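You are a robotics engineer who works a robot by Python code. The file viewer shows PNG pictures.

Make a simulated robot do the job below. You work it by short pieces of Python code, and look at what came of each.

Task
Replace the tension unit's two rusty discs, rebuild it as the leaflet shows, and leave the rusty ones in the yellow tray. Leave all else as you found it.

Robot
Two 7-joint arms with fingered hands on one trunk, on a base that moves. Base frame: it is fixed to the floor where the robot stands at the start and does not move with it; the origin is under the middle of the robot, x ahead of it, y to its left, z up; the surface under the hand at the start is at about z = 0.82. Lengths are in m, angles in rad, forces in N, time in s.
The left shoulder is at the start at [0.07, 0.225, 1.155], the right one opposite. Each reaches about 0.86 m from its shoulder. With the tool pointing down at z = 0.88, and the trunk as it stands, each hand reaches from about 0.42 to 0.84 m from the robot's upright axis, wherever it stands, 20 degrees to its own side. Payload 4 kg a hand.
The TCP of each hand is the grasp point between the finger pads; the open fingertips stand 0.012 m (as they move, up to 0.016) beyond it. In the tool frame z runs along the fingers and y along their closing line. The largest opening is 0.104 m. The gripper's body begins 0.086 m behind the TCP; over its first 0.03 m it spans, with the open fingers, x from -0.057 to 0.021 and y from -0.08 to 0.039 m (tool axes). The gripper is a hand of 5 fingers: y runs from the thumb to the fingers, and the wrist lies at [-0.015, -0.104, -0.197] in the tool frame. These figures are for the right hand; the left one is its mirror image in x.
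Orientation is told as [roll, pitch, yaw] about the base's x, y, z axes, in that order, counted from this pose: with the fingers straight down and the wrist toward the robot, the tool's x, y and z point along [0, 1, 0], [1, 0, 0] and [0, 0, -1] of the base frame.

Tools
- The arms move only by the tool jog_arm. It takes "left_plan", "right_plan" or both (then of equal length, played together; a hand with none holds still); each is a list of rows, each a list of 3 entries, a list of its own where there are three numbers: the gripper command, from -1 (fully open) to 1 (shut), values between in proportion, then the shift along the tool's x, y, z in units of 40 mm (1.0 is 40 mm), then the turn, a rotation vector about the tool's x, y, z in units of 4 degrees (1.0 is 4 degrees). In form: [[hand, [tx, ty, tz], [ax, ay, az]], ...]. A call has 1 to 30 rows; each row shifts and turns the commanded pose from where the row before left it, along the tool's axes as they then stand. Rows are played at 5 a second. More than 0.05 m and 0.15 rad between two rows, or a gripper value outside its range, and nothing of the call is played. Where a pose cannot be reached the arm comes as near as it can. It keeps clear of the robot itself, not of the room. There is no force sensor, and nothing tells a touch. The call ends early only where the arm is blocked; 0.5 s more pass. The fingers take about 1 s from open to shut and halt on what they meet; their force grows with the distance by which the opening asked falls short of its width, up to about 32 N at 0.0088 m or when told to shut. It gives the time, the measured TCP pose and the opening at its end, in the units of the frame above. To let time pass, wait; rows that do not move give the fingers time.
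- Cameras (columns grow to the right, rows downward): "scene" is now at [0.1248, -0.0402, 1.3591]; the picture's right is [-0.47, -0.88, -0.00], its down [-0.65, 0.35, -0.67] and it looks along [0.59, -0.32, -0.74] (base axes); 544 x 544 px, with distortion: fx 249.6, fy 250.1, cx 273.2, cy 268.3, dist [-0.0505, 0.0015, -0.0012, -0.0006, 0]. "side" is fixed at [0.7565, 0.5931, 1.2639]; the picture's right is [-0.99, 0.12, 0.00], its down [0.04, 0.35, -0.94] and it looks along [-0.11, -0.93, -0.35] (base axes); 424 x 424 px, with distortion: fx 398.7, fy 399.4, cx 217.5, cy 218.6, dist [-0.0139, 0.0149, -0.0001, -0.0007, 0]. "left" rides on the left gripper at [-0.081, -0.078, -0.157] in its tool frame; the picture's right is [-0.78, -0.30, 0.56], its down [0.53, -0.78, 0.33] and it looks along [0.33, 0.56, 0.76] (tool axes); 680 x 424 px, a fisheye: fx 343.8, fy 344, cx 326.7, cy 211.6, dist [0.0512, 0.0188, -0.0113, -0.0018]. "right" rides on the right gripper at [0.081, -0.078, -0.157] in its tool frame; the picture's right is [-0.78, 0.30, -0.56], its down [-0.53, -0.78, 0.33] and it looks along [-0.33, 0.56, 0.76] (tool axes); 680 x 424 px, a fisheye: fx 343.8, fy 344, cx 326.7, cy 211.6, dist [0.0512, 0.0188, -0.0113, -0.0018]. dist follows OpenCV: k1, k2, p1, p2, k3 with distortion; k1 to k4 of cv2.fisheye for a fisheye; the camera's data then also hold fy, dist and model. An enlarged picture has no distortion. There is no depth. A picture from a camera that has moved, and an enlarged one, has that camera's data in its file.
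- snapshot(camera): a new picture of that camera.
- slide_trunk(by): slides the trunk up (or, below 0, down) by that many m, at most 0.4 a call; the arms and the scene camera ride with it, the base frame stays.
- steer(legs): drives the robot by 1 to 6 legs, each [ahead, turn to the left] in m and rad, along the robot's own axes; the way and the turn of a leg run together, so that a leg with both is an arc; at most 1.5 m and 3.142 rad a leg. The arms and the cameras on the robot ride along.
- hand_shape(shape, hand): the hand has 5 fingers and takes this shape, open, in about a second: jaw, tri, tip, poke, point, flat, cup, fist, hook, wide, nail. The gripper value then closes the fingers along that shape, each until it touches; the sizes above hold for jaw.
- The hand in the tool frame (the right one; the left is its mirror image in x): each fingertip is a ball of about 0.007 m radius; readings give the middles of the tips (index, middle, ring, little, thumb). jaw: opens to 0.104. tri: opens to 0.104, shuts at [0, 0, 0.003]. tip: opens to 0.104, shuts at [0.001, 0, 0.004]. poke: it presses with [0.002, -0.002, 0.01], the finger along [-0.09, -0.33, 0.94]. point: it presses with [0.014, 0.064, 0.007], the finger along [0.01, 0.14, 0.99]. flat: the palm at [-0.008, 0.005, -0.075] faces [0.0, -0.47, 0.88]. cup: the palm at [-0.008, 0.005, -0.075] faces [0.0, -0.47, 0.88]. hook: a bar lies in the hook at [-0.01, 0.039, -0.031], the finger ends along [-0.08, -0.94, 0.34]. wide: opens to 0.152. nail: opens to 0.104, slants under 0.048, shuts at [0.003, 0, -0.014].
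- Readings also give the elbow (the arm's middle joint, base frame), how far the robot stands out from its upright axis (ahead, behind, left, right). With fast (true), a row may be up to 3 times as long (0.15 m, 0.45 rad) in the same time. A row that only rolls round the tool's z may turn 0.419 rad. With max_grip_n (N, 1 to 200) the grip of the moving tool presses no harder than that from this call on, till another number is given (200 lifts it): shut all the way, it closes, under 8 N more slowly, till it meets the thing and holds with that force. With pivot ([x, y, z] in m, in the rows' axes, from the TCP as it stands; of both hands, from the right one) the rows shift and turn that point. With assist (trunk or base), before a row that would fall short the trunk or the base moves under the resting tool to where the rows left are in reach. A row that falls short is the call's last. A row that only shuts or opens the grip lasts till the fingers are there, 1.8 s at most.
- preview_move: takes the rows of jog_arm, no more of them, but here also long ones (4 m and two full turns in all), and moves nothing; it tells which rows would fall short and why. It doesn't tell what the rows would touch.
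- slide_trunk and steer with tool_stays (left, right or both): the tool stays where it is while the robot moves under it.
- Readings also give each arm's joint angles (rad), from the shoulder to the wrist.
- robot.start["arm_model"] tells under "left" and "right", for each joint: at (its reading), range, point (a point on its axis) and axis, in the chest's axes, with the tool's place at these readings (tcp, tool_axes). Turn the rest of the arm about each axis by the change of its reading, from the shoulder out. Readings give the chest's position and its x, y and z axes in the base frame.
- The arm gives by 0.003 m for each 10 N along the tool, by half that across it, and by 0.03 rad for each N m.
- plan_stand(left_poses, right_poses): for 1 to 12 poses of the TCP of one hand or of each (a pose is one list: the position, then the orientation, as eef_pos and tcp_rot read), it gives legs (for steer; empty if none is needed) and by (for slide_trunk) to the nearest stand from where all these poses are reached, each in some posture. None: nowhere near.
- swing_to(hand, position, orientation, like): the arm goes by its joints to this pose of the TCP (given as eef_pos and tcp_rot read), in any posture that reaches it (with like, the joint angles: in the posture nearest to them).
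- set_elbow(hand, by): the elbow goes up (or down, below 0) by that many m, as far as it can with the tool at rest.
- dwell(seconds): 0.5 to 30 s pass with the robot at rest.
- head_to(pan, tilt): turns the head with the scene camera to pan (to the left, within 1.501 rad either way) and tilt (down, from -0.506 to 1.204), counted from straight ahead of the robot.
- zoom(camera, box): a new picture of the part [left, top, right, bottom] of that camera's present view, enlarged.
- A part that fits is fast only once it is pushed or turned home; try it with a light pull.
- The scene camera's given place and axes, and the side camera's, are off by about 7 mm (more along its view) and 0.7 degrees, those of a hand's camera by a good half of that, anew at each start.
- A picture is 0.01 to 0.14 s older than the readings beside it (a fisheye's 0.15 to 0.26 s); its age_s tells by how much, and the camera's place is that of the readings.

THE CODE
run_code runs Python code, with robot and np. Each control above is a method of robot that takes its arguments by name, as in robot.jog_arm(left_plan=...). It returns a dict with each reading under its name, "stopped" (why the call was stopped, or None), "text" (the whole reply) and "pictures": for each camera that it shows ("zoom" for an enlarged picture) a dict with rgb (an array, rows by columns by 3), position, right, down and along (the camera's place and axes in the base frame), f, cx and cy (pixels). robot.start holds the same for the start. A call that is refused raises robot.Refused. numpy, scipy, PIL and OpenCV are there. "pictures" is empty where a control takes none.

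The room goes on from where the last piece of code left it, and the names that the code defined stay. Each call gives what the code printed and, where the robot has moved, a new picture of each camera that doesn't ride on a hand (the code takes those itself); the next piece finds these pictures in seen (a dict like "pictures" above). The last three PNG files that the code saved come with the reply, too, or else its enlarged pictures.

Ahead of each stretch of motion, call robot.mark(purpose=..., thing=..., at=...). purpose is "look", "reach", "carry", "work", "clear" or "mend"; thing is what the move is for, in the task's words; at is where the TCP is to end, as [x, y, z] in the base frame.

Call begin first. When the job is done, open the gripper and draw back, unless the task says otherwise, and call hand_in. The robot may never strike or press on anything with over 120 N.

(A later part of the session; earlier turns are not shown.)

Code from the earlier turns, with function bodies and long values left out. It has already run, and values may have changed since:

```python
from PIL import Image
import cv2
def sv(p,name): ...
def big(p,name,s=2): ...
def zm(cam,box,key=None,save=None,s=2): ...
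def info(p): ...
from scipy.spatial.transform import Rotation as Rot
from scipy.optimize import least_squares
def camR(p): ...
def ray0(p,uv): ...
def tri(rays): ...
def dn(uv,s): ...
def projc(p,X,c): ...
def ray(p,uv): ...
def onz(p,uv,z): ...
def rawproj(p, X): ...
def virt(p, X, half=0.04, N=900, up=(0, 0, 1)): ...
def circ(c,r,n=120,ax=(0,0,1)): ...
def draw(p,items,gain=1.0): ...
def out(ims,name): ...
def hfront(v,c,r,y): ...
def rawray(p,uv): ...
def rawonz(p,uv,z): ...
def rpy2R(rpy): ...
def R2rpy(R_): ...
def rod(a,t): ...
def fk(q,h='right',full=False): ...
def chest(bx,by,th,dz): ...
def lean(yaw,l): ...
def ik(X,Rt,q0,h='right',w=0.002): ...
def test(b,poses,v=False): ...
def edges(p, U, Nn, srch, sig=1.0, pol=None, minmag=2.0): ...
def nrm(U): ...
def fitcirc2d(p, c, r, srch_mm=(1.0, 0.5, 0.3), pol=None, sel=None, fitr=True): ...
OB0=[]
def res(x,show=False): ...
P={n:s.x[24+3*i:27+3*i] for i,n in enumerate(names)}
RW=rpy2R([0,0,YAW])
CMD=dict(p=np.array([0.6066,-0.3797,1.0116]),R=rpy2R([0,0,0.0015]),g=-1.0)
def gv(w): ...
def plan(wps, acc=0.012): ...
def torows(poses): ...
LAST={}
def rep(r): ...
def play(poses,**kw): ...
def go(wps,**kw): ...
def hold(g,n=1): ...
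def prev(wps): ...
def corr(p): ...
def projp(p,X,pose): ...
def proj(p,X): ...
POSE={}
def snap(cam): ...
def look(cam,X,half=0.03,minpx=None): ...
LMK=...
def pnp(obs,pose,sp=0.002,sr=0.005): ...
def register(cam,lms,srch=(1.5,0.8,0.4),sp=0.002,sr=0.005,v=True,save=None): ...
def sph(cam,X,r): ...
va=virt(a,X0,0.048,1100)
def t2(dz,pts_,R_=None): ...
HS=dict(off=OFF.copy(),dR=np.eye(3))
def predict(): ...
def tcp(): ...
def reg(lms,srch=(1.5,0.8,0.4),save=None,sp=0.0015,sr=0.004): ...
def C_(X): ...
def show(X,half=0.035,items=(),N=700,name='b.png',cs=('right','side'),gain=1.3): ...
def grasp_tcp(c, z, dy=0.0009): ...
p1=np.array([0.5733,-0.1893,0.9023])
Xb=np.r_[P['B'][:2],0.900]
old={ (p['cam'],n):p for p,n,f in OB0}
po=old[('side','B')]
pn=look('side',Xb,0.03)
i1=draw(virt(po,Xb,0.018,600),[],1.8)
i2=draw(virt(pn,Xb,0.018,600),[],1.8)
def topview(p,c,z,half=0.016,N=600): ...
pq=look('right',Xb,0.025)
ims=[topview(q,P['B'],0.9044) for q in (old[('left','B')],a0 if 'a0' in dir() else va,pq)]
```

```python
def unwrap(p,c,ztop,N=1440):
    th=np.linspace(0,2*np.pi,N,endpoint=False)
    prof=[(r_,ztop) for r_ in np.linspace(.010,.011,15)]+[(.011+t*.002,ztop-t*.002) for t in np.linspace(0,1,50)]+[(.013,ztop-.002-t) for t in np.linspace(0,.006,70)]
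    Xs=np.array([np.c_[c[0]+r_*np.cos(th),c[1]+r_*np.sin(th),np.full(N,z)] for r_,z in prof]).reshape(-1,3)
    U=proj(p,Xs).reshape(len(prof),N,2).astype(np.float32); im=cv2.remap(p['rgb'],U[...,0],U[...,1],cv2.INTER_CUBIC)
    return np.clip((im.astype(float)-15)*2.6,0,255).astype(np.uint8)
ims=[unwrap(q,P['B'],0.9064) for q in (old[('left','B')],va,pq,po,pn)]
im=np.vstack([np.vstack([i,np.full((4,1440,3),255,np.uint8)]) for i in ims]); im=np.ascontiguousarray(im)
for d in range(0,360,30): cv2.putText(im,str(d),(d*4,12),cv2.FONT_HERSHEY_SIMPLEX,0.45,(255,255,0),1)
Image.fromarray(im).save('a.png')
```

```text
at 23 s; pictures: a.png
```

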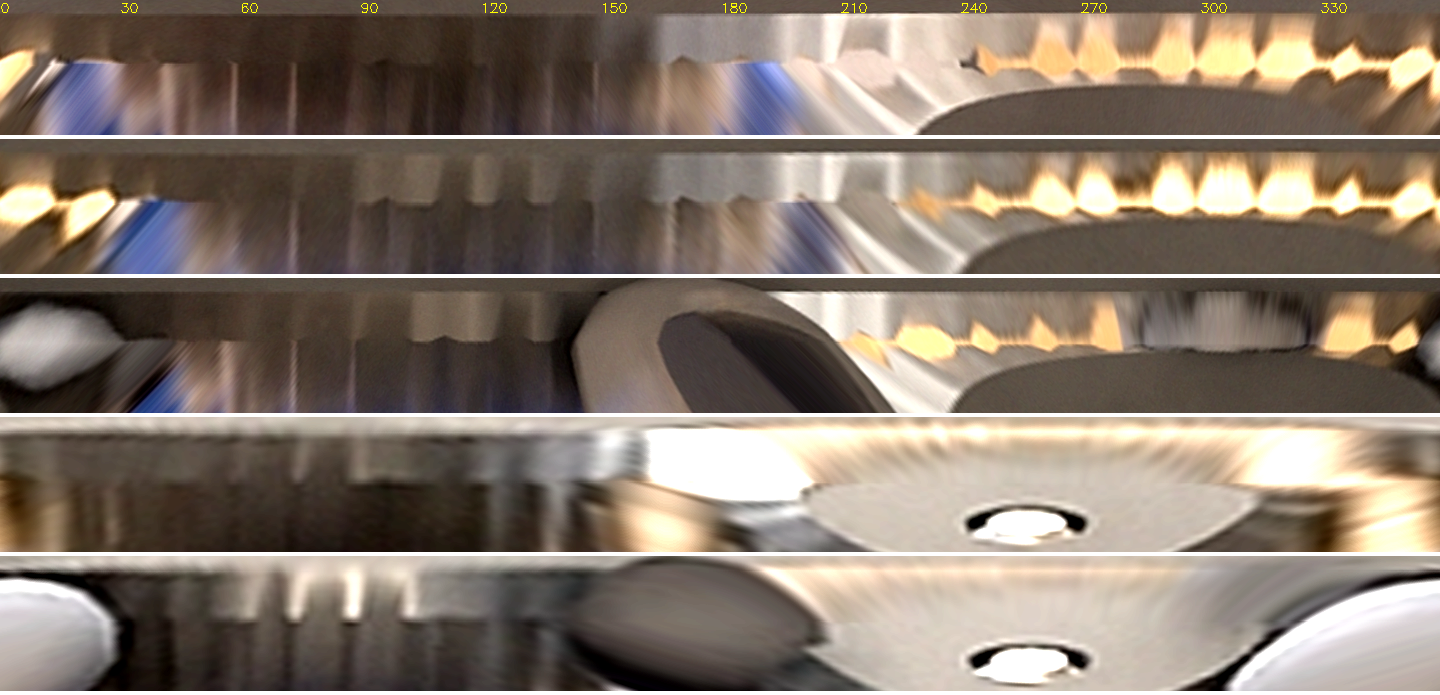

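```python
def turn_poses(axis_cmd,ang,n,dz=0.0):
    ps=[]; p0,R0_=CMD['p'].copy(),CMD['R']
    for k in range(1,n+1):
        t=k/n; t=t*t*(3-2*t)*0.5+0.5*t
        Q=rod([0,0,1],ang*t); a=np.r_[axis_cmd[:2],p0[2]]
        ps.append((a+Q@(p0-a)+[0,0,dz*t],Q@R0_,CMD['g']))
    return ps
def turn_after(pre,axis_cmd,ang,n,dz=0.0):
    sv_=dict(CMD); CMD.update(p=pre[-1][0],R=pre[-1][1],g=pre[-1][2]); ps=turn_poses(axis_cmd,ang,n,dz); CMD.update(sv_); return pre+ps
ax=P['B'][:2]-np.array([-0.0021,0.0006])
ps=turn_after([(CMD['p']-[0,0,0.0045],RW,CMD['g'])],ax,0.96,9)
print(robot.preview_move(right_plan=torows(ps))['text'])
robot.mark(purpose='work',thing='black knob of the blue post',at=[0.571,-0.189,0.907])
r=play(ps)
HS['off']=np.array([-0.002,0.0005,-0.0003]); HS['dR']=np.eye(3)
reg(['g','r','b','G','R'],srch=(3,1.5,0.5),sp=0.003,sr=0.01)
V=show(np.r_[P['B'][:2],0.895],name='a.png')
```

```text
every row is in reach
right fingertips at the last pose, as now bent (base frame): [[0.581, -0.172, 0.903], [0.591, -0.187, 0.904], [0.586, -0.212, 0.973], [0.593, -0.222, 0.977], [0.56, -0.2, 0.904]]
t 25.2 cmd [ 0.5736 -0.1901  0.9068] err mm [ 0.8 -1.3  0.2] rot [ 0.    -0.005  0.001] open 0.0179 stopped None chest z 1.154
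  tips [[8.6, 16.5, 4.5], [-9.4, 14.5, 2.7], [-1.1, -16.7, 2.5]] q [-0.726, 2.384, 0.298, 2.251, 0.81, -0.246, 1.178]
   ["right joints allow a turn about the tool's z of: [1.396, -1.92]"]
right shift mm [0.39 0.74 1.8 ] rot mrad [-3.9  2.  -2.6] {'g': 0.01, 'r': 0.03, 'b': 0.02, 'G': 0.02}
  true tcp [ 0.5716 -0.1897  0.9081] off [-1.96  0.35  1.33] dR mrad [-3.9  2.  -2.6]
at 25 s; pictures: scene, side, a.png
```

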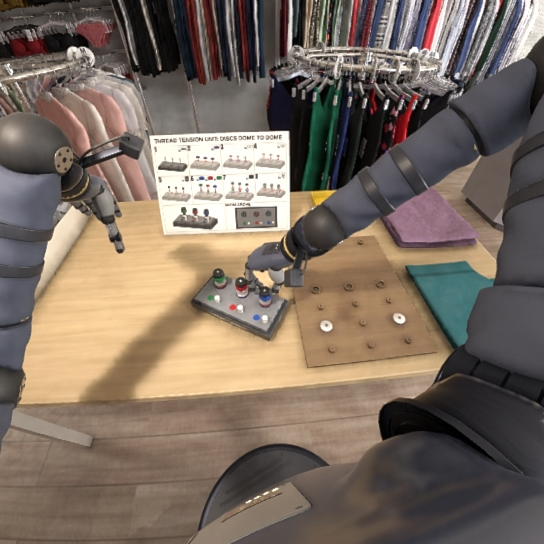

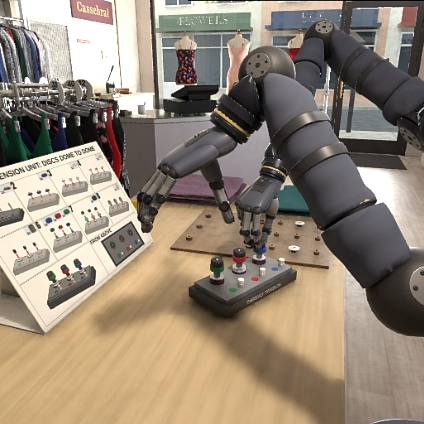

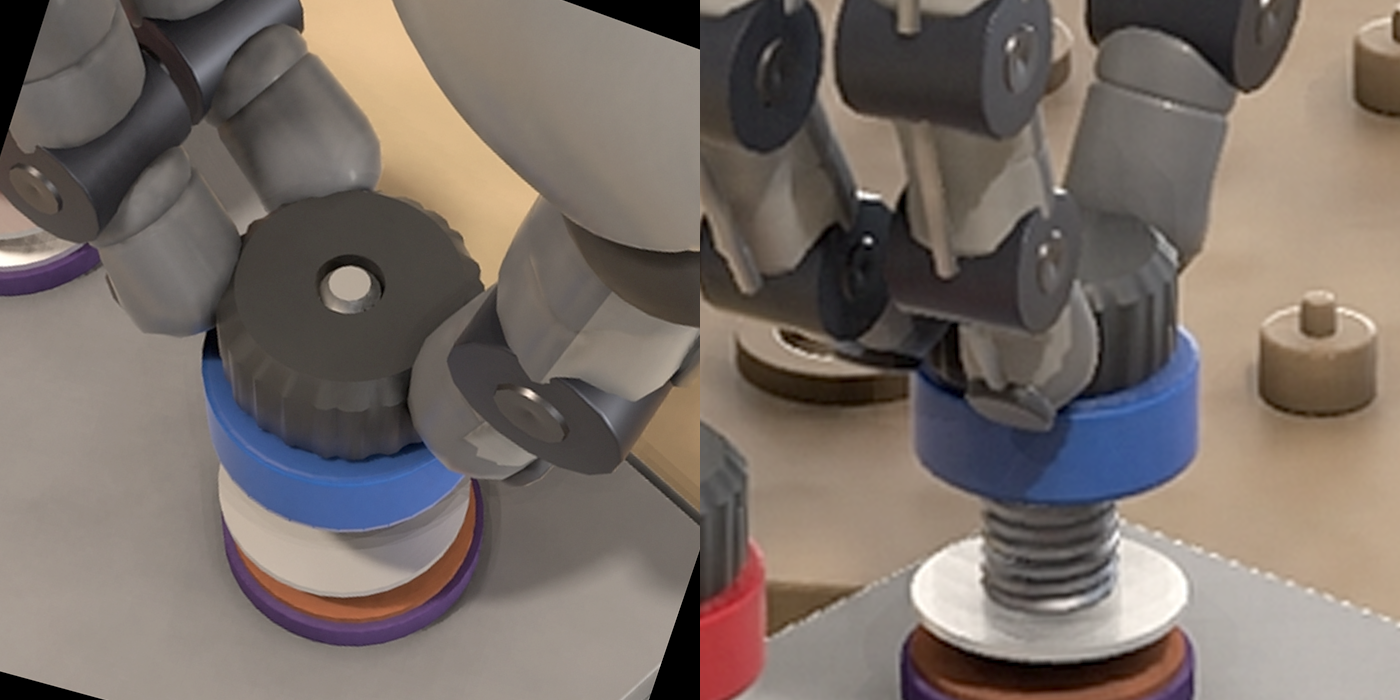

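```python
def nut_rise(p,c,z0=0.9064,save=None):
    f0=fitcirc2d(p,np.r_[c[:2],0.9066],0.002,(0.6,0.3),pol=(-1,-1,-1))
    f1=fitcirc2d(p,np.r_[c[:2],z0],0.0033,(0.4,0.2),pol=(1,1,1),sel=(-1,0.1),fitr=False)
    f2=fitcirc2d(p,np.r_[c[:2],z0],0.011,(0.5,0.25),fitr=False)
    o=corr(p)[0]; d=(c-o); k=np.linalg.norm(d[:2])/-d[2]; u=d[:2]/np.linalg.norm(d[:2]); w=np.array([-u[1],u[0]])
    s_=[]
    for f in (f1,f2):
        e=(f['c']-f0['c'])[:2]; s_+=[round(e@u/k*1000+(z0-0.9064)*1000,2),round(e@w*1000,2),f['n']]
    print('rise,side,n (hole | flat):',s_,'post n',f0['n'],round(f0['r']*1000,2))
    return draw(virt(p,np.r_[c[:2],z0],0.014,450),[(circ(f['c'],f['r'],24),(0,255,0)) for f in(f0,f1,f2)],1.5)
pz=look('right',Xb,0.025)
out([nut_rise(q,P['B']) for q in (va,pq,pz)],'a.png')
```

```text
rise,side,n (hole | flat): [np.float64(0.06), np.float64(-0.01), 48, np.float64(-0.04), np.float64(0.03), 63] post n 90 2.0
rise,side,n (hole | flat): [np.float64(0.11), np.float64(-0.01), 48, np.float64(0.02), np.float64(0.02), 67] post n 78 1.99
rise,side,n (hole | flat): [np.float64(0.29), np.float64(-0.02), 48, np.float64(0.15), np.float64(0.01), 58] post n 90 1.99
at 25 s; pictures: a.png
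```

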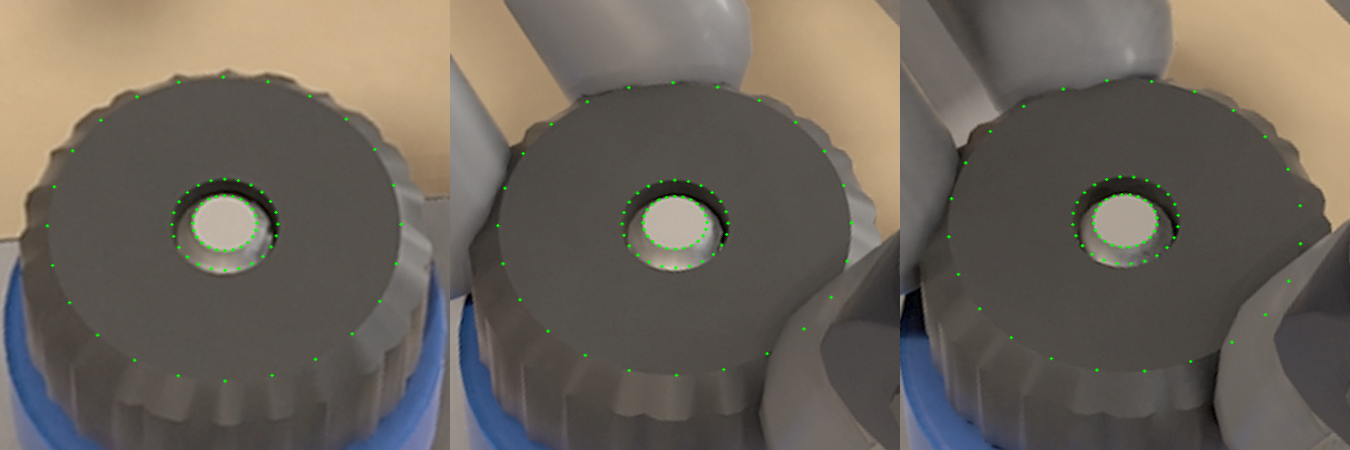

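```python
ps=turn_poses(ax,1.66,14,dz=0.0008)
print(robot.preview_move(right_plan=torows(ps))['text'])
r=play(ps,max_grip_n=12)
pr=snap('right'); big(pr,'b.png')
reg(['g','r','b','G','R','B'],srch=(3,1.5,0.5),sp=0.003,sr=0.01)
pz2=look('right',Xb,0.025)
V=show(np.r_[P['B'][:2],0.895],name='a.png')
out([nut_rise(pz2,P['B'],0.9068)],'c.png')
```

```text
every row is in reach
right fingertips at the last pose, as now bent (base frame): [[0.557, -0.186, 0.904], [0.57, -0.173, 0.905], [0.595, -0.175, 0.974], [0.605, -0.168, 0.978], [0.588, -0.201, 0.905]]
t 28.5 cmd [ 0.5749 -0.1899  0.9076] err mm [ 0.9 -0.9 -1.1] rot [0.003 0.004 0.003] open 0.0189 stopped None chest z 1.1543
  tips [[8.8, 17.4, 3.9], [-8.4, 15.7, 3.2], [1.2, -16.2, 1.5]] q [-1.066, 2.536, 0.623, 1.639, -0.398, 1.155, 1.087]
   ["right joints allow a turn about the tool's z of: [3.142, -0.175]"]
right shift mm [ 0.73 -0.49 -0.97] rot mrad [ 3.1  1.7 -3.3] {'b': 0.0, 'G': 0.0, 'B': 0.0}
  true tcp [ 0.5738 -0.1896  0.9083] off [-1.14  0.35  0.69] dR mrad [-0.7  3.7 -5.9]
rise,side,n (hole | flat): [np.float64(0.53), np.float64(-0.04), 43, np.float64(0.44), np.float64(0.0), 72] post n 90 1.99
at 28 s; pictures: scene, side, b.png, a.png, c.png
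```

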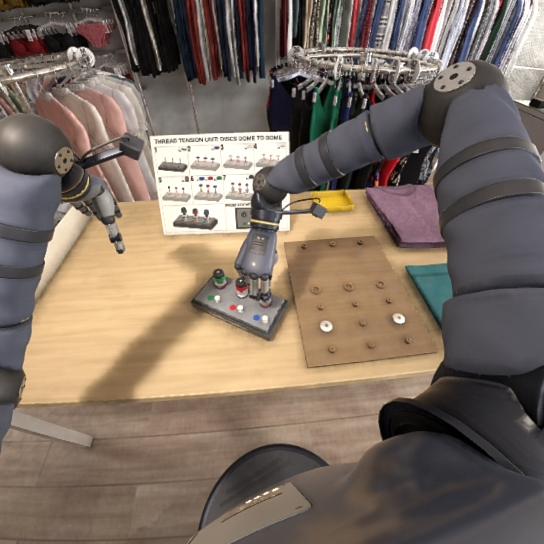

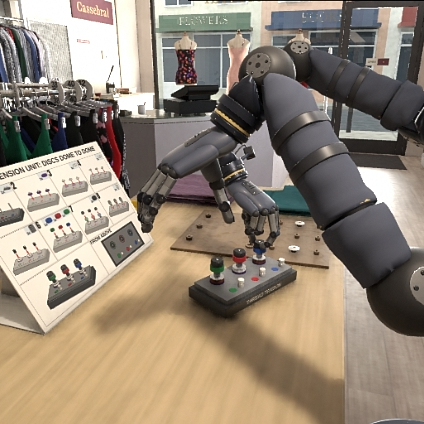

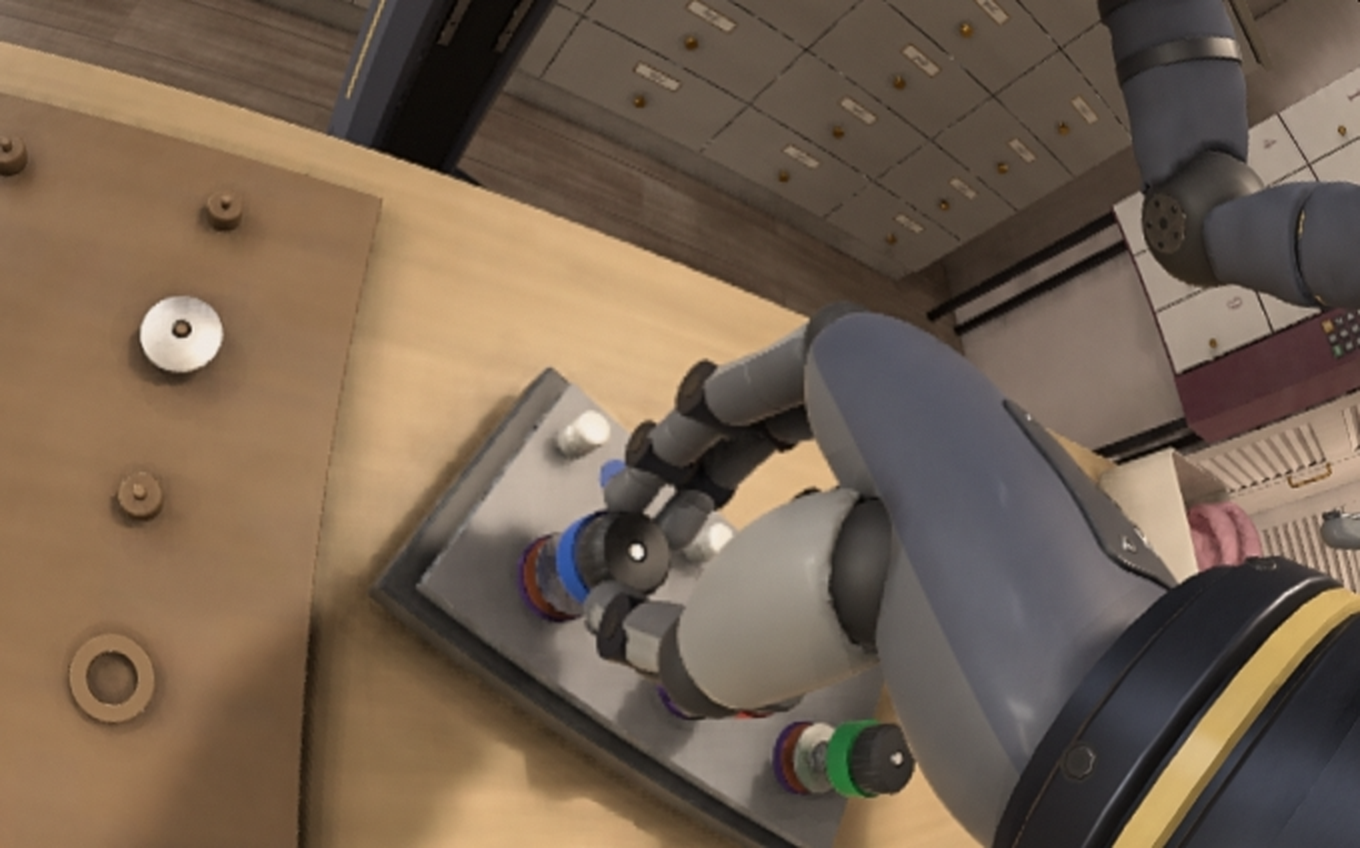

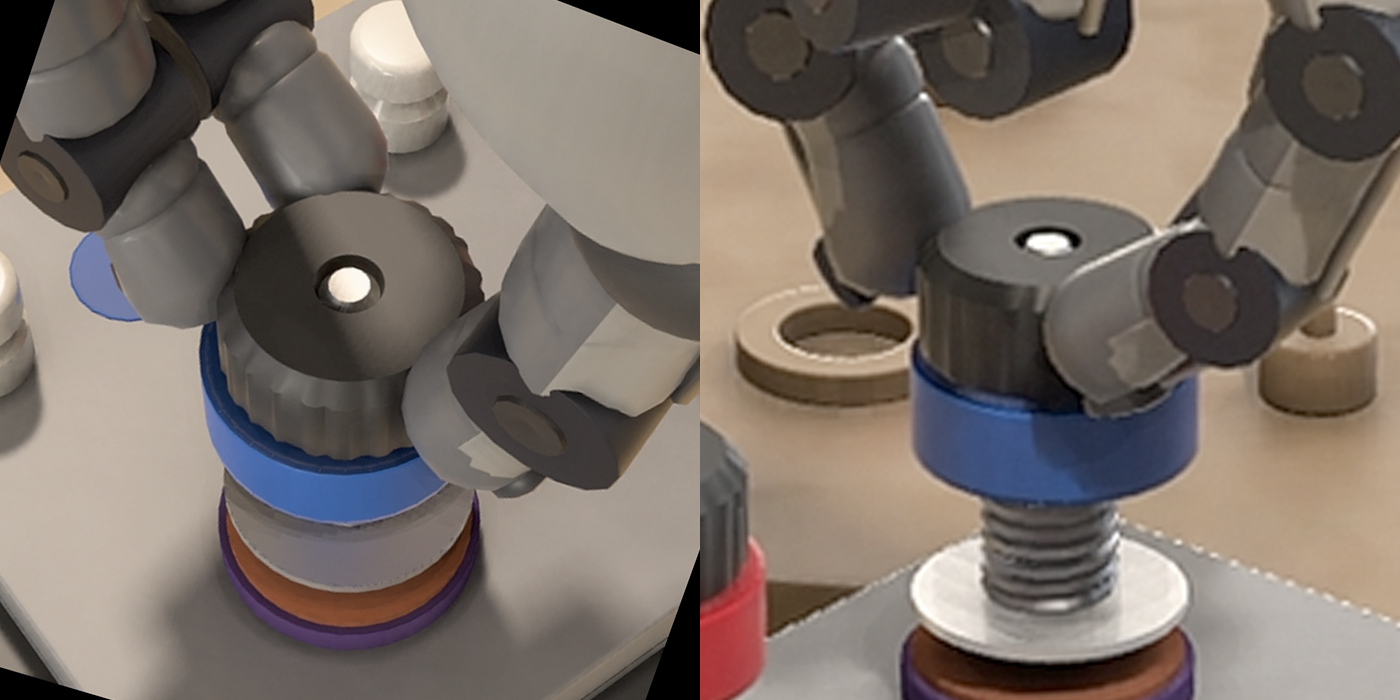

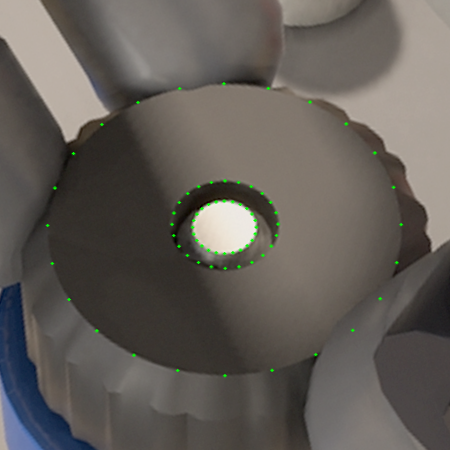

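```python
def ease(n):
    v=np.ones(n); v[0]=v[-1]=0.4
    if n>4: v[1]=v[-2]=0.85
    return np.cumsum(v)/v.sum()
def yaw_now(): return R2rpy(CMD['R'])[2]
def Ry(y): return rpy2R([0,0,y])
def roll(p,y0,y1,g,step=0.33):
    n=max(2,int(np.ceil(abs(y1-y0)/step+1.5))); return [(p.copy(),Ry(y0+(y1-y0)*t),g) for t in ease(n)]
GO,GC=gv(0.034),gv(0.018)
def stroke(p,y0,y1,y_from,dz=0.001,gc=None):
    gc=GC if gc is None else gc
    p=np.array(p,float)
    ps=[(CMD['p'].copy(),CMD['R'],GO),(p.copy(),CMD['R'],GO)]+roll(p,y_from,y0,GO,0.41)
    ps+=[(p.copy(),Ry(y0),gv(0.025)),(p.copy(),Ry(y0),gc),(p+[0,0,dz],Ry(y0),gc)]+roll(p+[0,0,dz],y0,y1,gc)
    return ps
def rise_now(c,zexp,name='c.png'):
    predict(); X=np.r_[c[:2],0.9066]; p=look('right',X,0.022)
    # locate the post tip (if seen) or the nut's flat, and report both
    return p
pc=np.array([0.5737,-0.1893,0.9042])
ps=stroke(pc,-0.5,2.4,yaw_now()); print(len(ps),robot.preview_move(right_plan=torows(ps))['text'].split('\n')[0])
r=play(ps,max_grip_n=12)
reg(['dB1','R1','G','B'],srch=(3,1.5,0.5),sp=0.002,sr=0.005)
pz2=look('right',Xb,0.025)
V=show(np.r_[P['B'][:2],0.895],name='a.png')
out([nut_rise(pz2,P['B'],0.9073)],'c.png')
```

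```text
25 every row is in reach
t 36.3 cmd [ 0.5737 -0.1893  0.9052] err mm [ 0.6 -0.5  0.3] rot [-0.     0.006  0.   ] open 0.02 stopped None chest z 1.1546
  tips [[7.8, 14.5, 4.3], [-8.6, 15.9, 2.3], [0.1, -17.8, 3.2]] q [-1.087, 2.531, 0.653, 1.637, -0.433, 1.175, 1.096]
   ["right joints allow a turn about the tool's z of: [3.142, -0.175]"]
right shift mm [0.59 0.16 0.57] rot mrad [-4.2 -0.8  5.9] {'dB1': 0.12, 'R1': 0.1, 'G': 0.01, 'B': 0.13}
  true tcp [ 0.5726 -0.1895  0.906 ] off [-1.07 -0.16  0.81] dR mrad [-4.9  2.9 -0. ]
rise,side,n (hole | flat): [np.float64(0.99), np.float64(-0.01), 48, np.float64(0.91), np.float64(-0.0), 79] post n 90 1.99
at 36 s; pictures: scene, side, a.png, c.png
```

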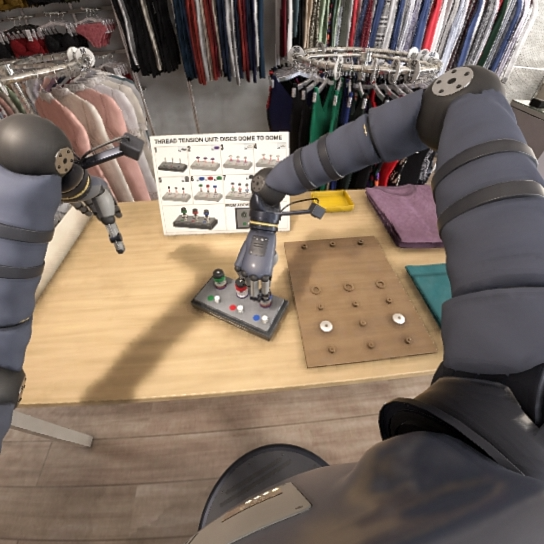

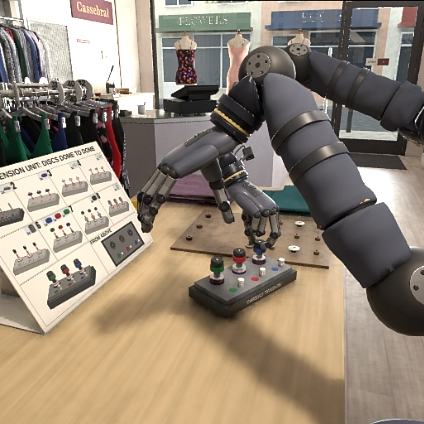

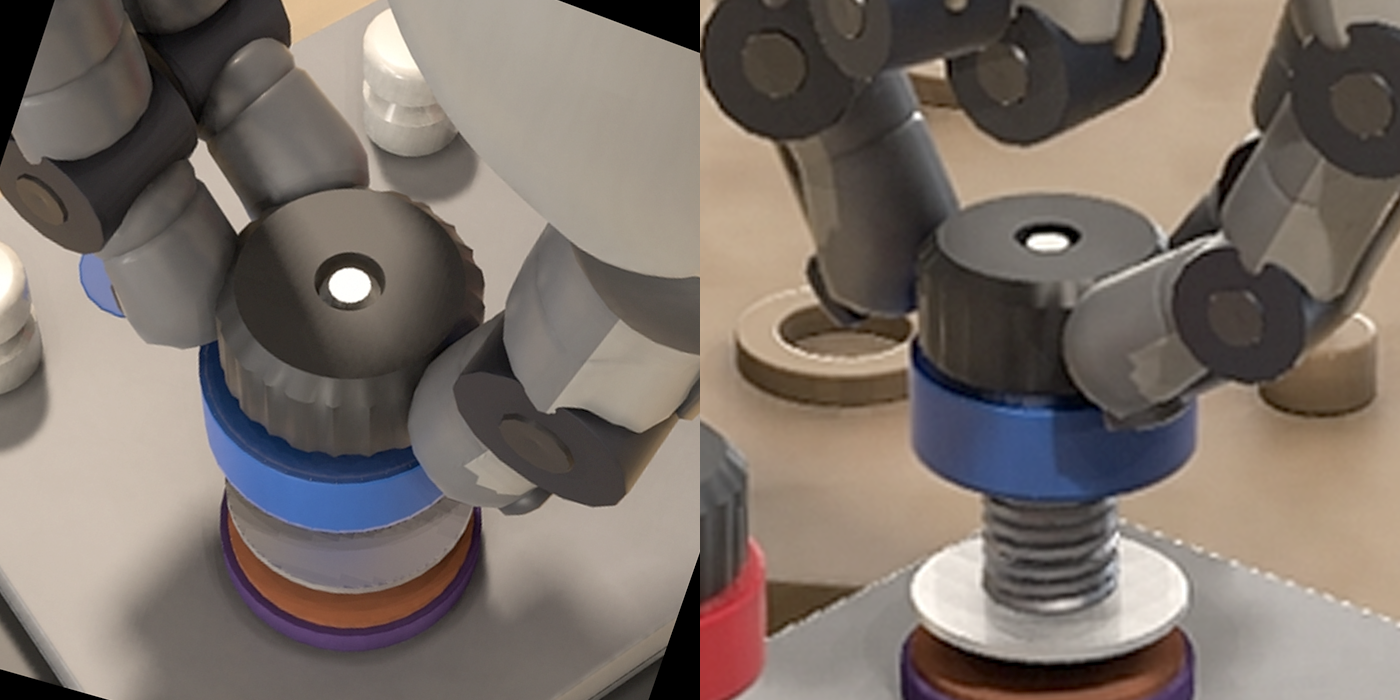

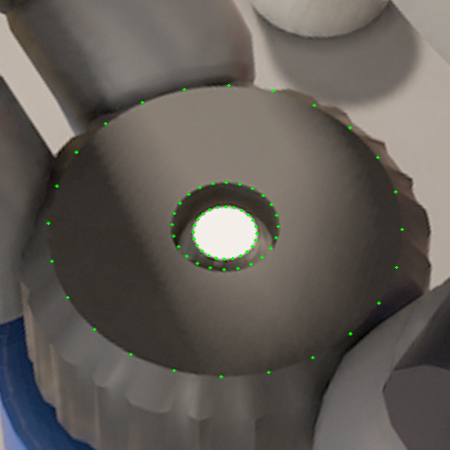

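```python
def fit3d(feats,c0,free=(0,1,2),srch=(1.2,0.6,0.3),tilt=False,ax0=(0,0,1),prior=0.005):
    # feats: (picture, dz, r, (lo,hi) of cos(angle to camera), pol); returns centre and axis
    x=np.zeros(5); c0=np.array(c0,float); idx=list(free)+([3,4] if tilt else [])
    def model(x,dz,r,n=90):
        a=Rot.from_rotvec([x[3],x[4],0]).apply(np.array(ax0,float)); return circ(c0+x[:3]+a*dz,r,n,a)
    for sm in srch:
        D=[]
        for p,dz,r_,sel,pol in feats:
            X=model(x,dz,r_); U=proj(p,X); Nn=nrm(U); o=corr(p)[0]; ppm=p['f']/np.linalg.norm(X.mean(0)-o)/1000
            E,ok,mag=edges(p,U,Nn,max(2.0,sm*ppm),pol=pol)
            d=(o-X.mean(0))[:2]; d/=np.linalg.norm(d); ca=((X[:,:2]-X.mean(0)[:2])@d)/r_; ok&=(ca>=sel[0])&(ca<=sel[1])
            D.append((p,dz,r_,E,Nn,ok,ppm))
        def f(y,parts=False):
            z=x.copy(); z[idx]=y
            rs=[((proj(p,model(z,dz,r_))-E)*Nn).sum(1)[ok]/ppm for p,dz,r_,E,Nn,ok,ppm in D]
            return rs if parts else np.r_[np.concatenate(rs),0.1*z[:3]/prior,0.1*z[3:]/0.1]
        s=least_squares(f,x[idx],x_scale=np.array([.001]*3+[.05]*2)[idx],loss='cauchy',f_scale=max(0.07,sm*0.15)); x[idx]=s.x
    a=Rot.from_rotvec([x[3],x[4],0]).apply(np.array(ax0,float))
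    q=['%d/%d'%((np.abs(r_)<0.15).sum(),len(r_)) for r_ in f(s.x,True)]
    return dict(c=c0+x[:3],ax=a,q=q,circs=[model(x,dz,r_,30) for p,dz,r_,sel,pol in feats])
def nut_z(c,zexp,name='a.png'):
    X=np.r_[c[:2],zexp]; a=look('right',X,0.025); b=look('side',X,0.03)
    fa=fit3d([(a,0,.011,(-1,1),None),(a,0,.0033,(-1,0.1),(1,1,1))],X,free=(2,),srch=(1.0,0.5,0.25))
    fb=fit3d([(b,0,.011,(-1,-0.5),(1,1,1)),(b,0,.0033,(-1,1),(1,1,1))],X,free=(2,),srch=(1.0,0.5,0.3))
    print('nut top over seat, mm: hand cam %.2f side %.2f'%((fa['c'][2]-0.9064)*1000,(fb['c'][2]-0.9064)*1000),fa['q'],fb['q'])
    out([draw(virt(a,X-[0,0,.008],0.028,560),[(i,(0,255,0)) for i in fa['circs']],1.4),draw(virt(b,X-[0,0,.008],0.028,560),[(i,(0,255,0)) for i in fb['circs']],1.4)],name)
    return (fa['c'][2]+fb['c'][2])/2-0.9064
nut_z(P['B'],0.9073)
pc=np.array([0.5737,-0.1893,0.9046])
r=play(stroke(pc,-0.5,2.4,yaw_now(),dz=0.0022))
reg(['dB1','R1','G'],srch=(3,1.5,0.5),sp=0.002,sr=0.005)
nut_z(P['B'],0.9080)
```

```text
nut top over seat, mm: hand cam 0.70 side 0.96 ['77/78', '48/48'] ['29/29', '53/66']
t 44.1 cmd [ 0.5737 -0.1893  0.9068] err mm [ 1.6 -1.1 -0.5] rot [ 0.005 -0.     0.002] open 0.0191 stopped None chest z 1.1541
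  tips [[10.1, 15.8, 4.3], [-9.7, 16.0, 2.7], [0.1, -17.3, 2.5]] q [-1.072, 2.538, 0.632, 1.642, -0.415, 1.166, 1.077]
   ["right joints allow a turn about the tool's z of: [3.142, -0.175]"]
right shift mm [-1.05 -1.27 -1.33] rot mrad [ 5.1 -5.3  0.4] {'dB1': 0.02, 'R1': 0.02, 'G': 0.01}
  true tcp [ 0.5724 -0.1899  0.9068] off [-1.31 -0.62  0.03] dR mrad [ 0.2 -2.4  0.4]
nut top over seat, mm: hand cam 0.83 side 1.37 ['70/78', '39/46'] ['27/27', '56/69']
at 44 s; pictures: scene, side, a.png
```

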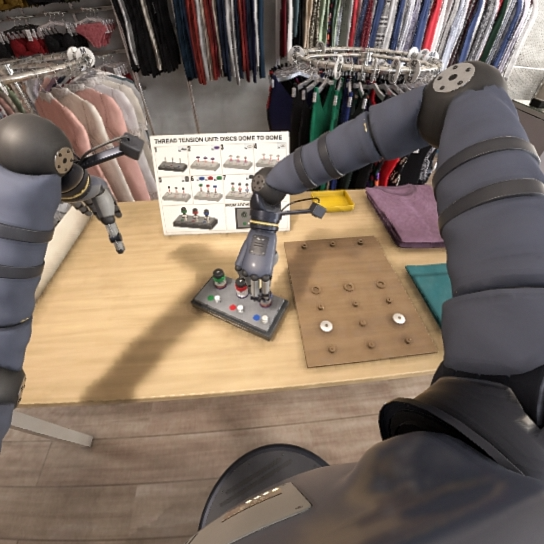

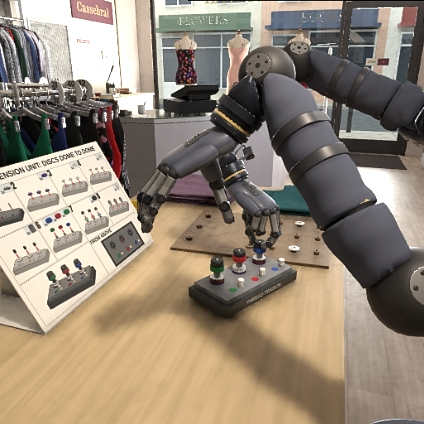

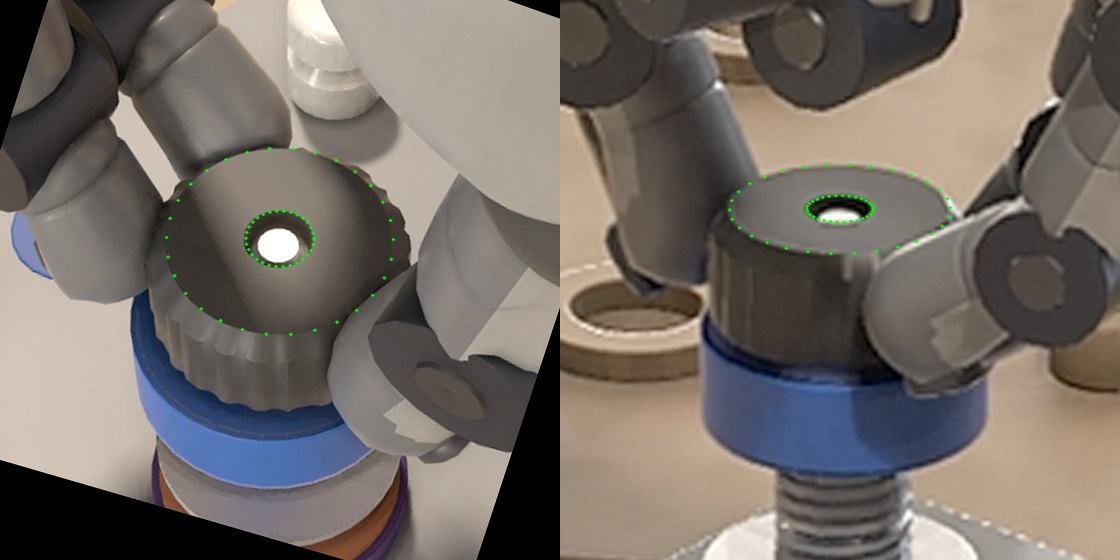

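```python
def unit_check():
    s_=[]
    for n in ('g','r','b','G','R'):
        p=look('side',LMK[n][0],0.02); f=fitcirc2d(p,LMK[n][0],LMK[n][1],(0.8,0.4),pol=LMK[n][2])
        if f: s_.append((n,np.round((f['c']-LMK[n][0])[:2]*1000,2).tolist(),f['n']))
    print(s_)
def nut_side(c,zexp,name='a.png'):
    X=np.r_[c[:2],zexp]; b=look('side',X,0.03)
    fb=fit3d([(b,0,.011,(-1,-0.5),(1,1,1)),(b,0,.0033,(-1,1),(1,1,1))],X,free=(2,),srch=(1.5,0.7,0.3))
    predict(); a=look('right',X,0.025)
    out([draw(virt(a,X-[0,0,.008],0.028,560),[],1.4),draw(virt(b,X-[0,0,.008],0.028,560),[(i,(0,255,0)) for i in fb['circs']],1.4)],name)
    return fb['c'][2]-0.9064,fb['q']
unit_check()
rise=0.00138
for k in range(4):
    pc=np.array([0.5737,-0.1893,0.9037+rise])
    r=play(stroke(pc,-0.5,2.4,yaw_now(),dz=0.0025))
    exp=rise+0.00046; m,q=nut_side(P['B'],0.9064+exp+0.0003); print('expected %.2f measured %.2f'%(exp*1000,m*1000),q)
    if abs(m-exp)>0.0003: break
    rise=exp
```

```text
[('g', [0.02, -0.09], 90), ('r', [0.06, -0.26], 90), ('b', [0.0, -0.3], 90), ('G', [0.06, 0.11], 90), ('R', [0.11, -0.15], 71)]
t 51.7 cmd [ 0.5737 -0.1893  0.9076] err mm [ 1.5 -2.4  0.2] rot [-0.004 -0.001  0.002] open 0.0201 stopped None chest z 1.1563
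  tips [[8.5, 14.8, 3.5], [-9.0, 15.9, 4.0], [0.1, -17.3, 2.5]] q [-1.08, 2.525, 0.651, 1.644, -0.438, 1.173, 1.1]
   ["right joints allow a turn about the tool's z of: [3.142, -0.175]"]
expected 1.84 measured 1.82 ['27/27', '57/77']
t 59.3 cmd [ 0.5737 -0.1893  0.908 ] err mm [ 1.8 -0.7 -0.4] rot [-0.     0.001  0.007] open 0.0211 stopped None chest z 1.1561
  tips [[8.0, 17.0, 3.0], [-8.8, 14.6, 3.0], [0.7, -15.9, 2.4]] q [-1.073, 2.543, 0.634, 1.637, -0.414, 1.171, 1.077]
   ["right joints allow a turn about the tool's z of: [3.142, -0.175]"]
expected 2.30 measured 2.30 ['28/29', '67/87']
t 67.0 cmd [ 0.5737 -0.1893  0.9085] err mm [ 1.2 -1.9 -1.1] rot [-0.001 -0.001  0.006] open 0.0202 stopped None chest z 1.154
  tips [[9.2, 15.6, 3.4], [-9.5, 15.4, 3.3], [0.1, -16.9, 2.0]] q [-1.065, 2.539, 0.63, 1.644, -0.417, 1.169, 1.082]
   ["right joints allow a turn about the tool's z of: [3.142, -0.175]"]
expected 2.76 measured 2.77 ['28/29', '79/90']
t 74.5 cmd [ 0.5737 -0.1893  0.909 ] err mm [ 0.1  0.2 -0.5] rot [ 0.001 -0.006  0.005] open 0.0203 stopped None chest z 1.1561
  tips [[9.7, 16.3, 3.3], [-9.0, 16.2, 4.6], [0.3, -18.1, 3.3]] q [-1.077, 2.525, 0.654, 1.646, -0.44, 1.173, 1.098]
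   ["right joints allow a turn about the tool's z of: [3.142, -0.175]"]
expected 3.22 measured 3.23 ['28/28', '81/90']
at 75 s; pictures: scene, side, a.png
```

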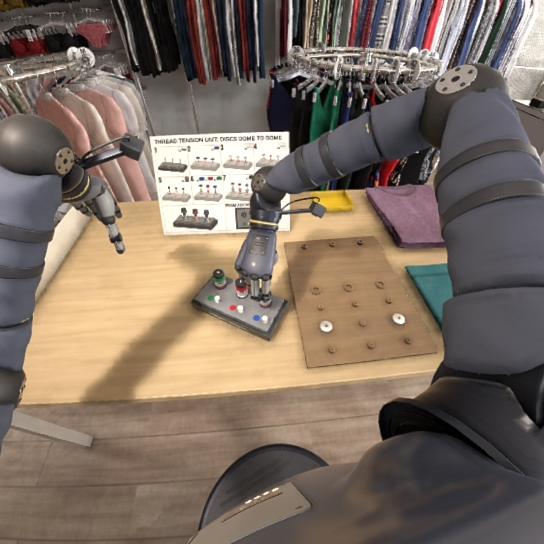

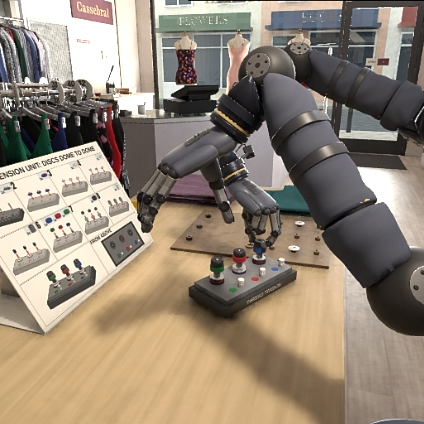

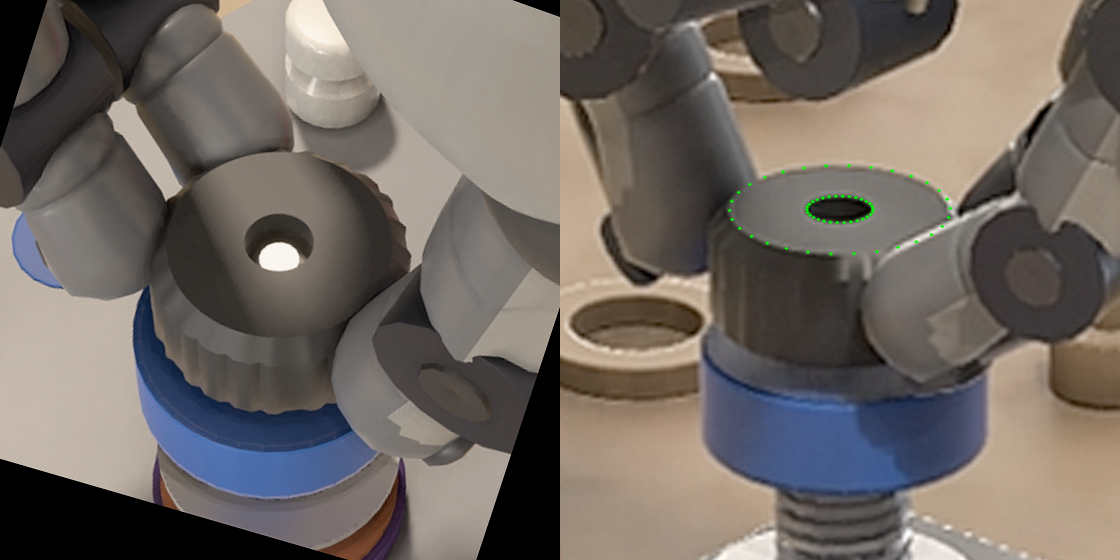

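```python
def rep_q(r):
    LAST.clear(); LAST.update(r)
_rep=rep
def unscrew(c,pxy,z0,rise,y0,y1,n):
    global rep
    rep=rep_q
    try:
        for k in range(n):
            pc=np.r_[pxy,z0+rise]
            ps=stroke(pc,y0,y1,yaw_now(),dz=0.0018)
            ps.append((ps[-1][0]+[0,0,0.0015],ps[-1][1],ps[-1][2]))
            r=play(ps)
            exp=rise+(y1-y0)/(2*np.pi)*0.001; m,q=nut_side(c,0.9064+exp+0.0003)
            print('t',r['time'],'expected %.2f measured %.2f'%(exp*1000,m*1000),q,'open',r['right_opening'],'err',np.round((np.array(r['right_eef_pos'])-CMD['p'])*1000,1))
            if abs(m-exp)>0.0002: return exp,m,True
            rise=exp
    finally: rep=_rep
    return rise,m,False
rise,m,free=unscrew(P['B'],[0.5733,-0.1890],0.9037,rise,-0.5,2.4,9)
unit_check()
```

```text
t 82.5 expected 3.68 measured 3.67 ['27/27', '79/90'] open 0.019 err [ 0.5 -0.1 -1.5]
t 90.3 expected 4.14 measured 4.55 ['27/27', '68/90'] open 0.0201 err [ 1.2 -1.7 -0.3]
[('g', [0.02, -0.09], 90), ('r', [0.07, -0.25], 90), ('b', [-0.0, -0.3], 90), ('G', [0.05, 0.12], 90), ('R', [0.09, -0.06], 71)]
at 90 s; pictures: scene, side, a.png
```

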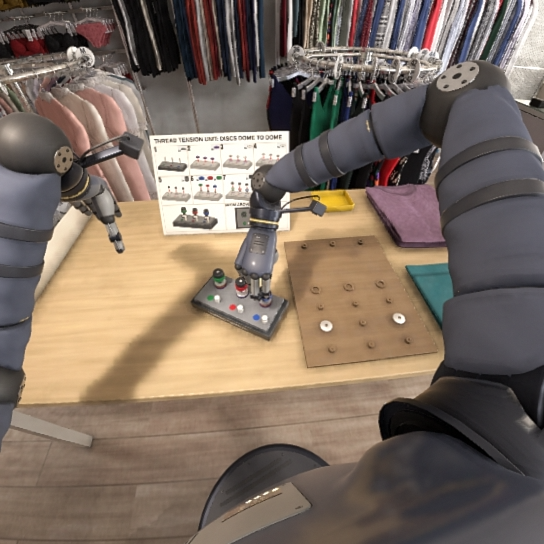

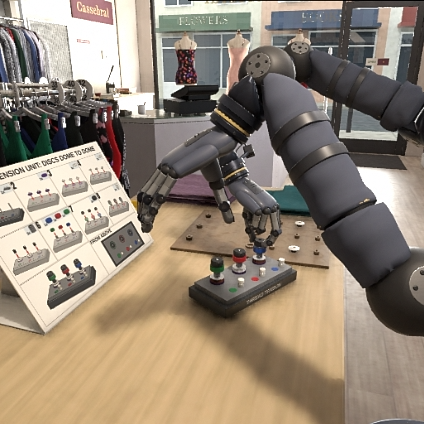

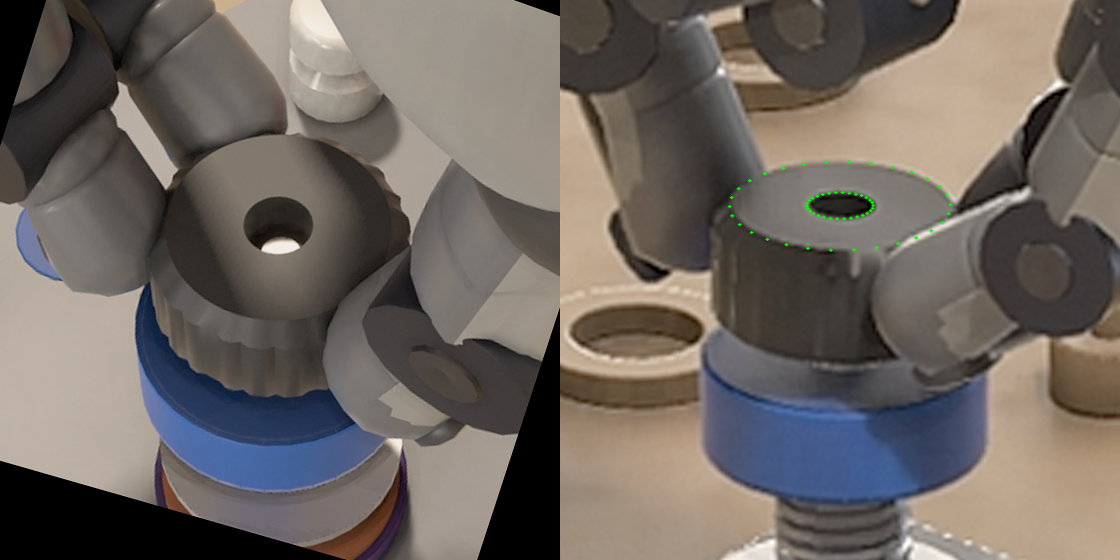

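```python
robot.mark(purpose='carry',thing='nut of the blue post',at=[0.666,-0.375,0.84])
go([dict(p=CMD['p']+[0,0,0.017],v=0.005)])
reg(['dB1','R1','G','b'],srch=(3,1.5,0.5),sp=0.002,sr=0.005)
V=show(np.r_[P['B'][:2],0.91],name='a.png')
```

```text
t 91.6 cmd [ 0.5733 -0.189   0.9277] err mm [ 0.3 -0.2 -0.6] rot [ 0.002 -0.003  0.003] open 0.0215 stopped None chest z 1.1542
  tips [[8.1, 16.8, 2.5], [-8.2, 19.1, 3.5], [-0.5, -16.4, 1.8]] q [-1.026, 2.52, 0.651, 1.66, -0.419, 1.203, 1.112]
   ["right joints allow a turn about the tool's z of: [1.571, -0.349]"]
right shift mm [-1.18 -0.59  1.44] rot mrad [ 1.8 -2.3  1.9] {'dB1': 0.06, 'R1': 0.05, 'G': 0.03, 'b': 0.1}
  true tcp [ 0.571  -0.1899  0.9293] off [-2.34 -0.92  1.67] dR mrad [ 2.  -4.7  2.3]
at 92 s; pictures: scene, side, a.png
```

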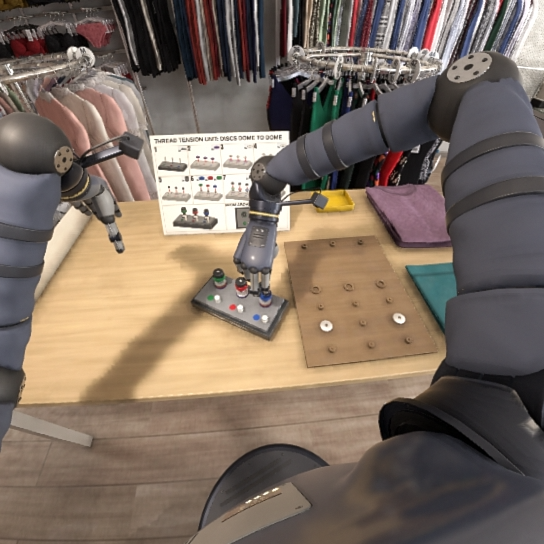

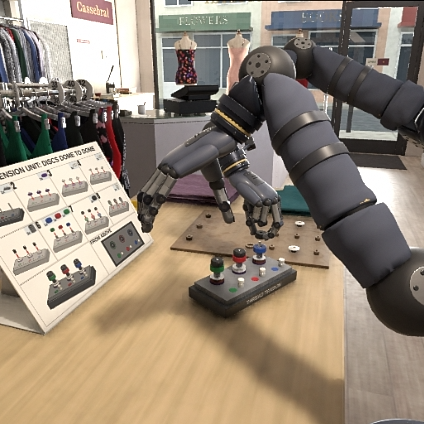

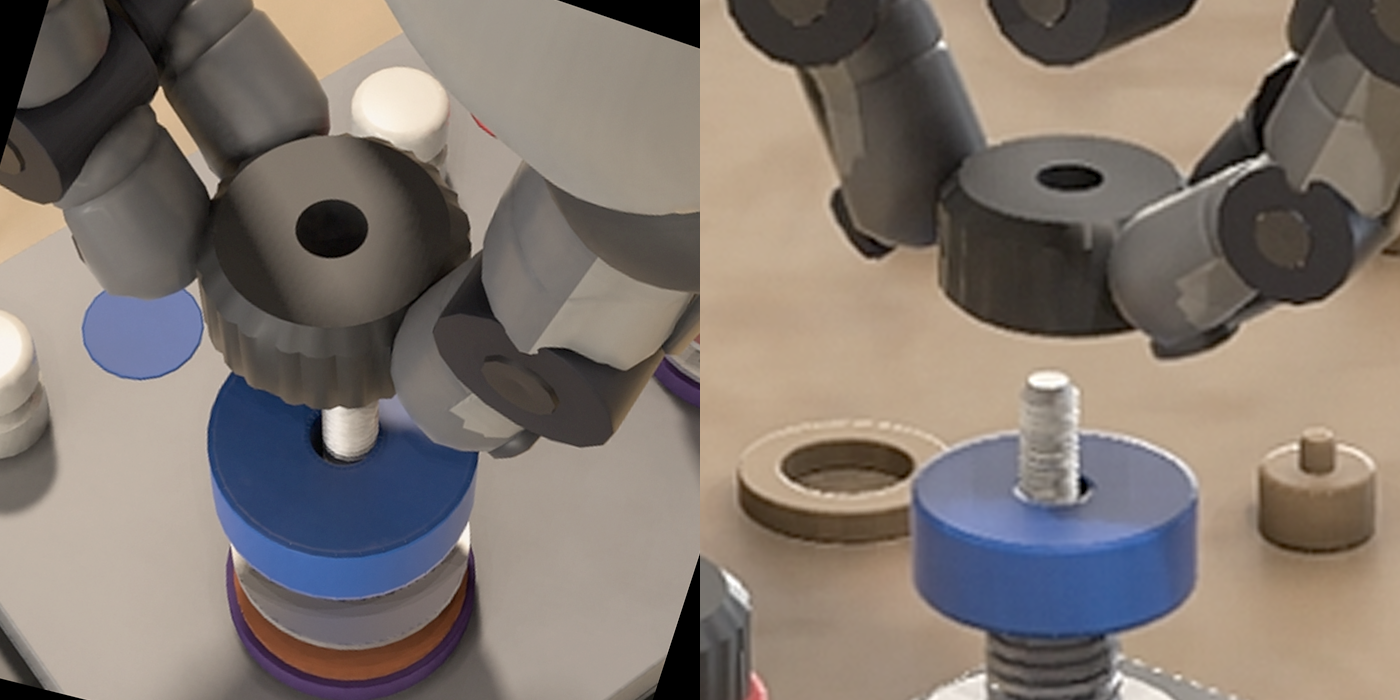

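```python
print(LAST['left_eef_pos'],LAST['left_tcp_rot'],LAST['left_joint angles'])
def measure(kind,X,srch=(2.5,1.2,0.5,0.3),tilt=True,cs=('right','side'),name='a.png',half=0.03,free=(0,1,2)):
    # X: guess of the centre of the part's top face (discs: of the rim's upper edge)
    F=[];pics={}
    for c in cs:
        p=look(c,X,0.03)
        if p is None: continue
        pics[c]=p
        if kind=='nut': F+=[(p,0,.011,(-1,1),None),(p,0,.0033,(-1,0.3 if c=='right' else 1),(1,1,1)),(p,-.012,.013,(0.6,1),None)]
        if kind=='cap': F+=[(p,0,.0145,(-1,1),None),(p,0,.004,(-1,1),None),(p,-.010,.0145,(0.4,1),None)]
        if kind=='up': F+=[(p,0,.014,(-1,0.1),None),(p,0,.004,(-1,1),None),(p,-.0012,.014,(0.3,1),None)]
        if kind=='low': F+=[(p,0,.014,(-1,0.1),None),(p,.0028,.004,(-1,1),None),(p,-.0012,.014,(0.3,1),None)]
        if kind=='spring': F+=[(p,0,.0068,(-1,0),None),(p,0,.004,(-1,1),None),(p,-.016,.0068,(0.3,1),None)]
    f=fit3d(F,X,free=free,srch=srch,tilt=tilt)
    t,R_=tcp(); f['tool']=R_.T@(f['c']-t)
    print(kind,'at',f['c'],'tilt deg',np.round(np.degrees(f['ax'][:2]),1),'in tool mm',np.round(f['tool']*1000,1),f['q'])
    out([draw(virt(p,f['c']-[0,0,.008],half,640),[(i,(0,255,0)) for i in f['circs'][:3]],1.4) for p in pics.values()],name)
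    return f
def guess(cs_uv,V): return tri([ray(V[c],uv) for c,uv in cs_uv.items()])
X=guess({'right':(331,229),'side':(1071-700,177)},V); print(X)
f=measure('nut',X,srch=(1.0,0.5,0.3))
```

```text
[0.7384, 0.0489, 1.0548] [0.0, 0.002, 0.001] [1.164, 0.11, -0.656, 1.602, 0.417, -1.941, 0.712]
[ 0.5703 -0.1875  0.929 ]
nut at [ 0.5704 -0.1873  0.929 ] tilt deg [-1.1  0.8] in tool mm [-1.6  2.2  0.3] ['75/77', '54/54', '4/6', '77/88', '90/90', '0/22']
at 92 s; pictures: a.png
```

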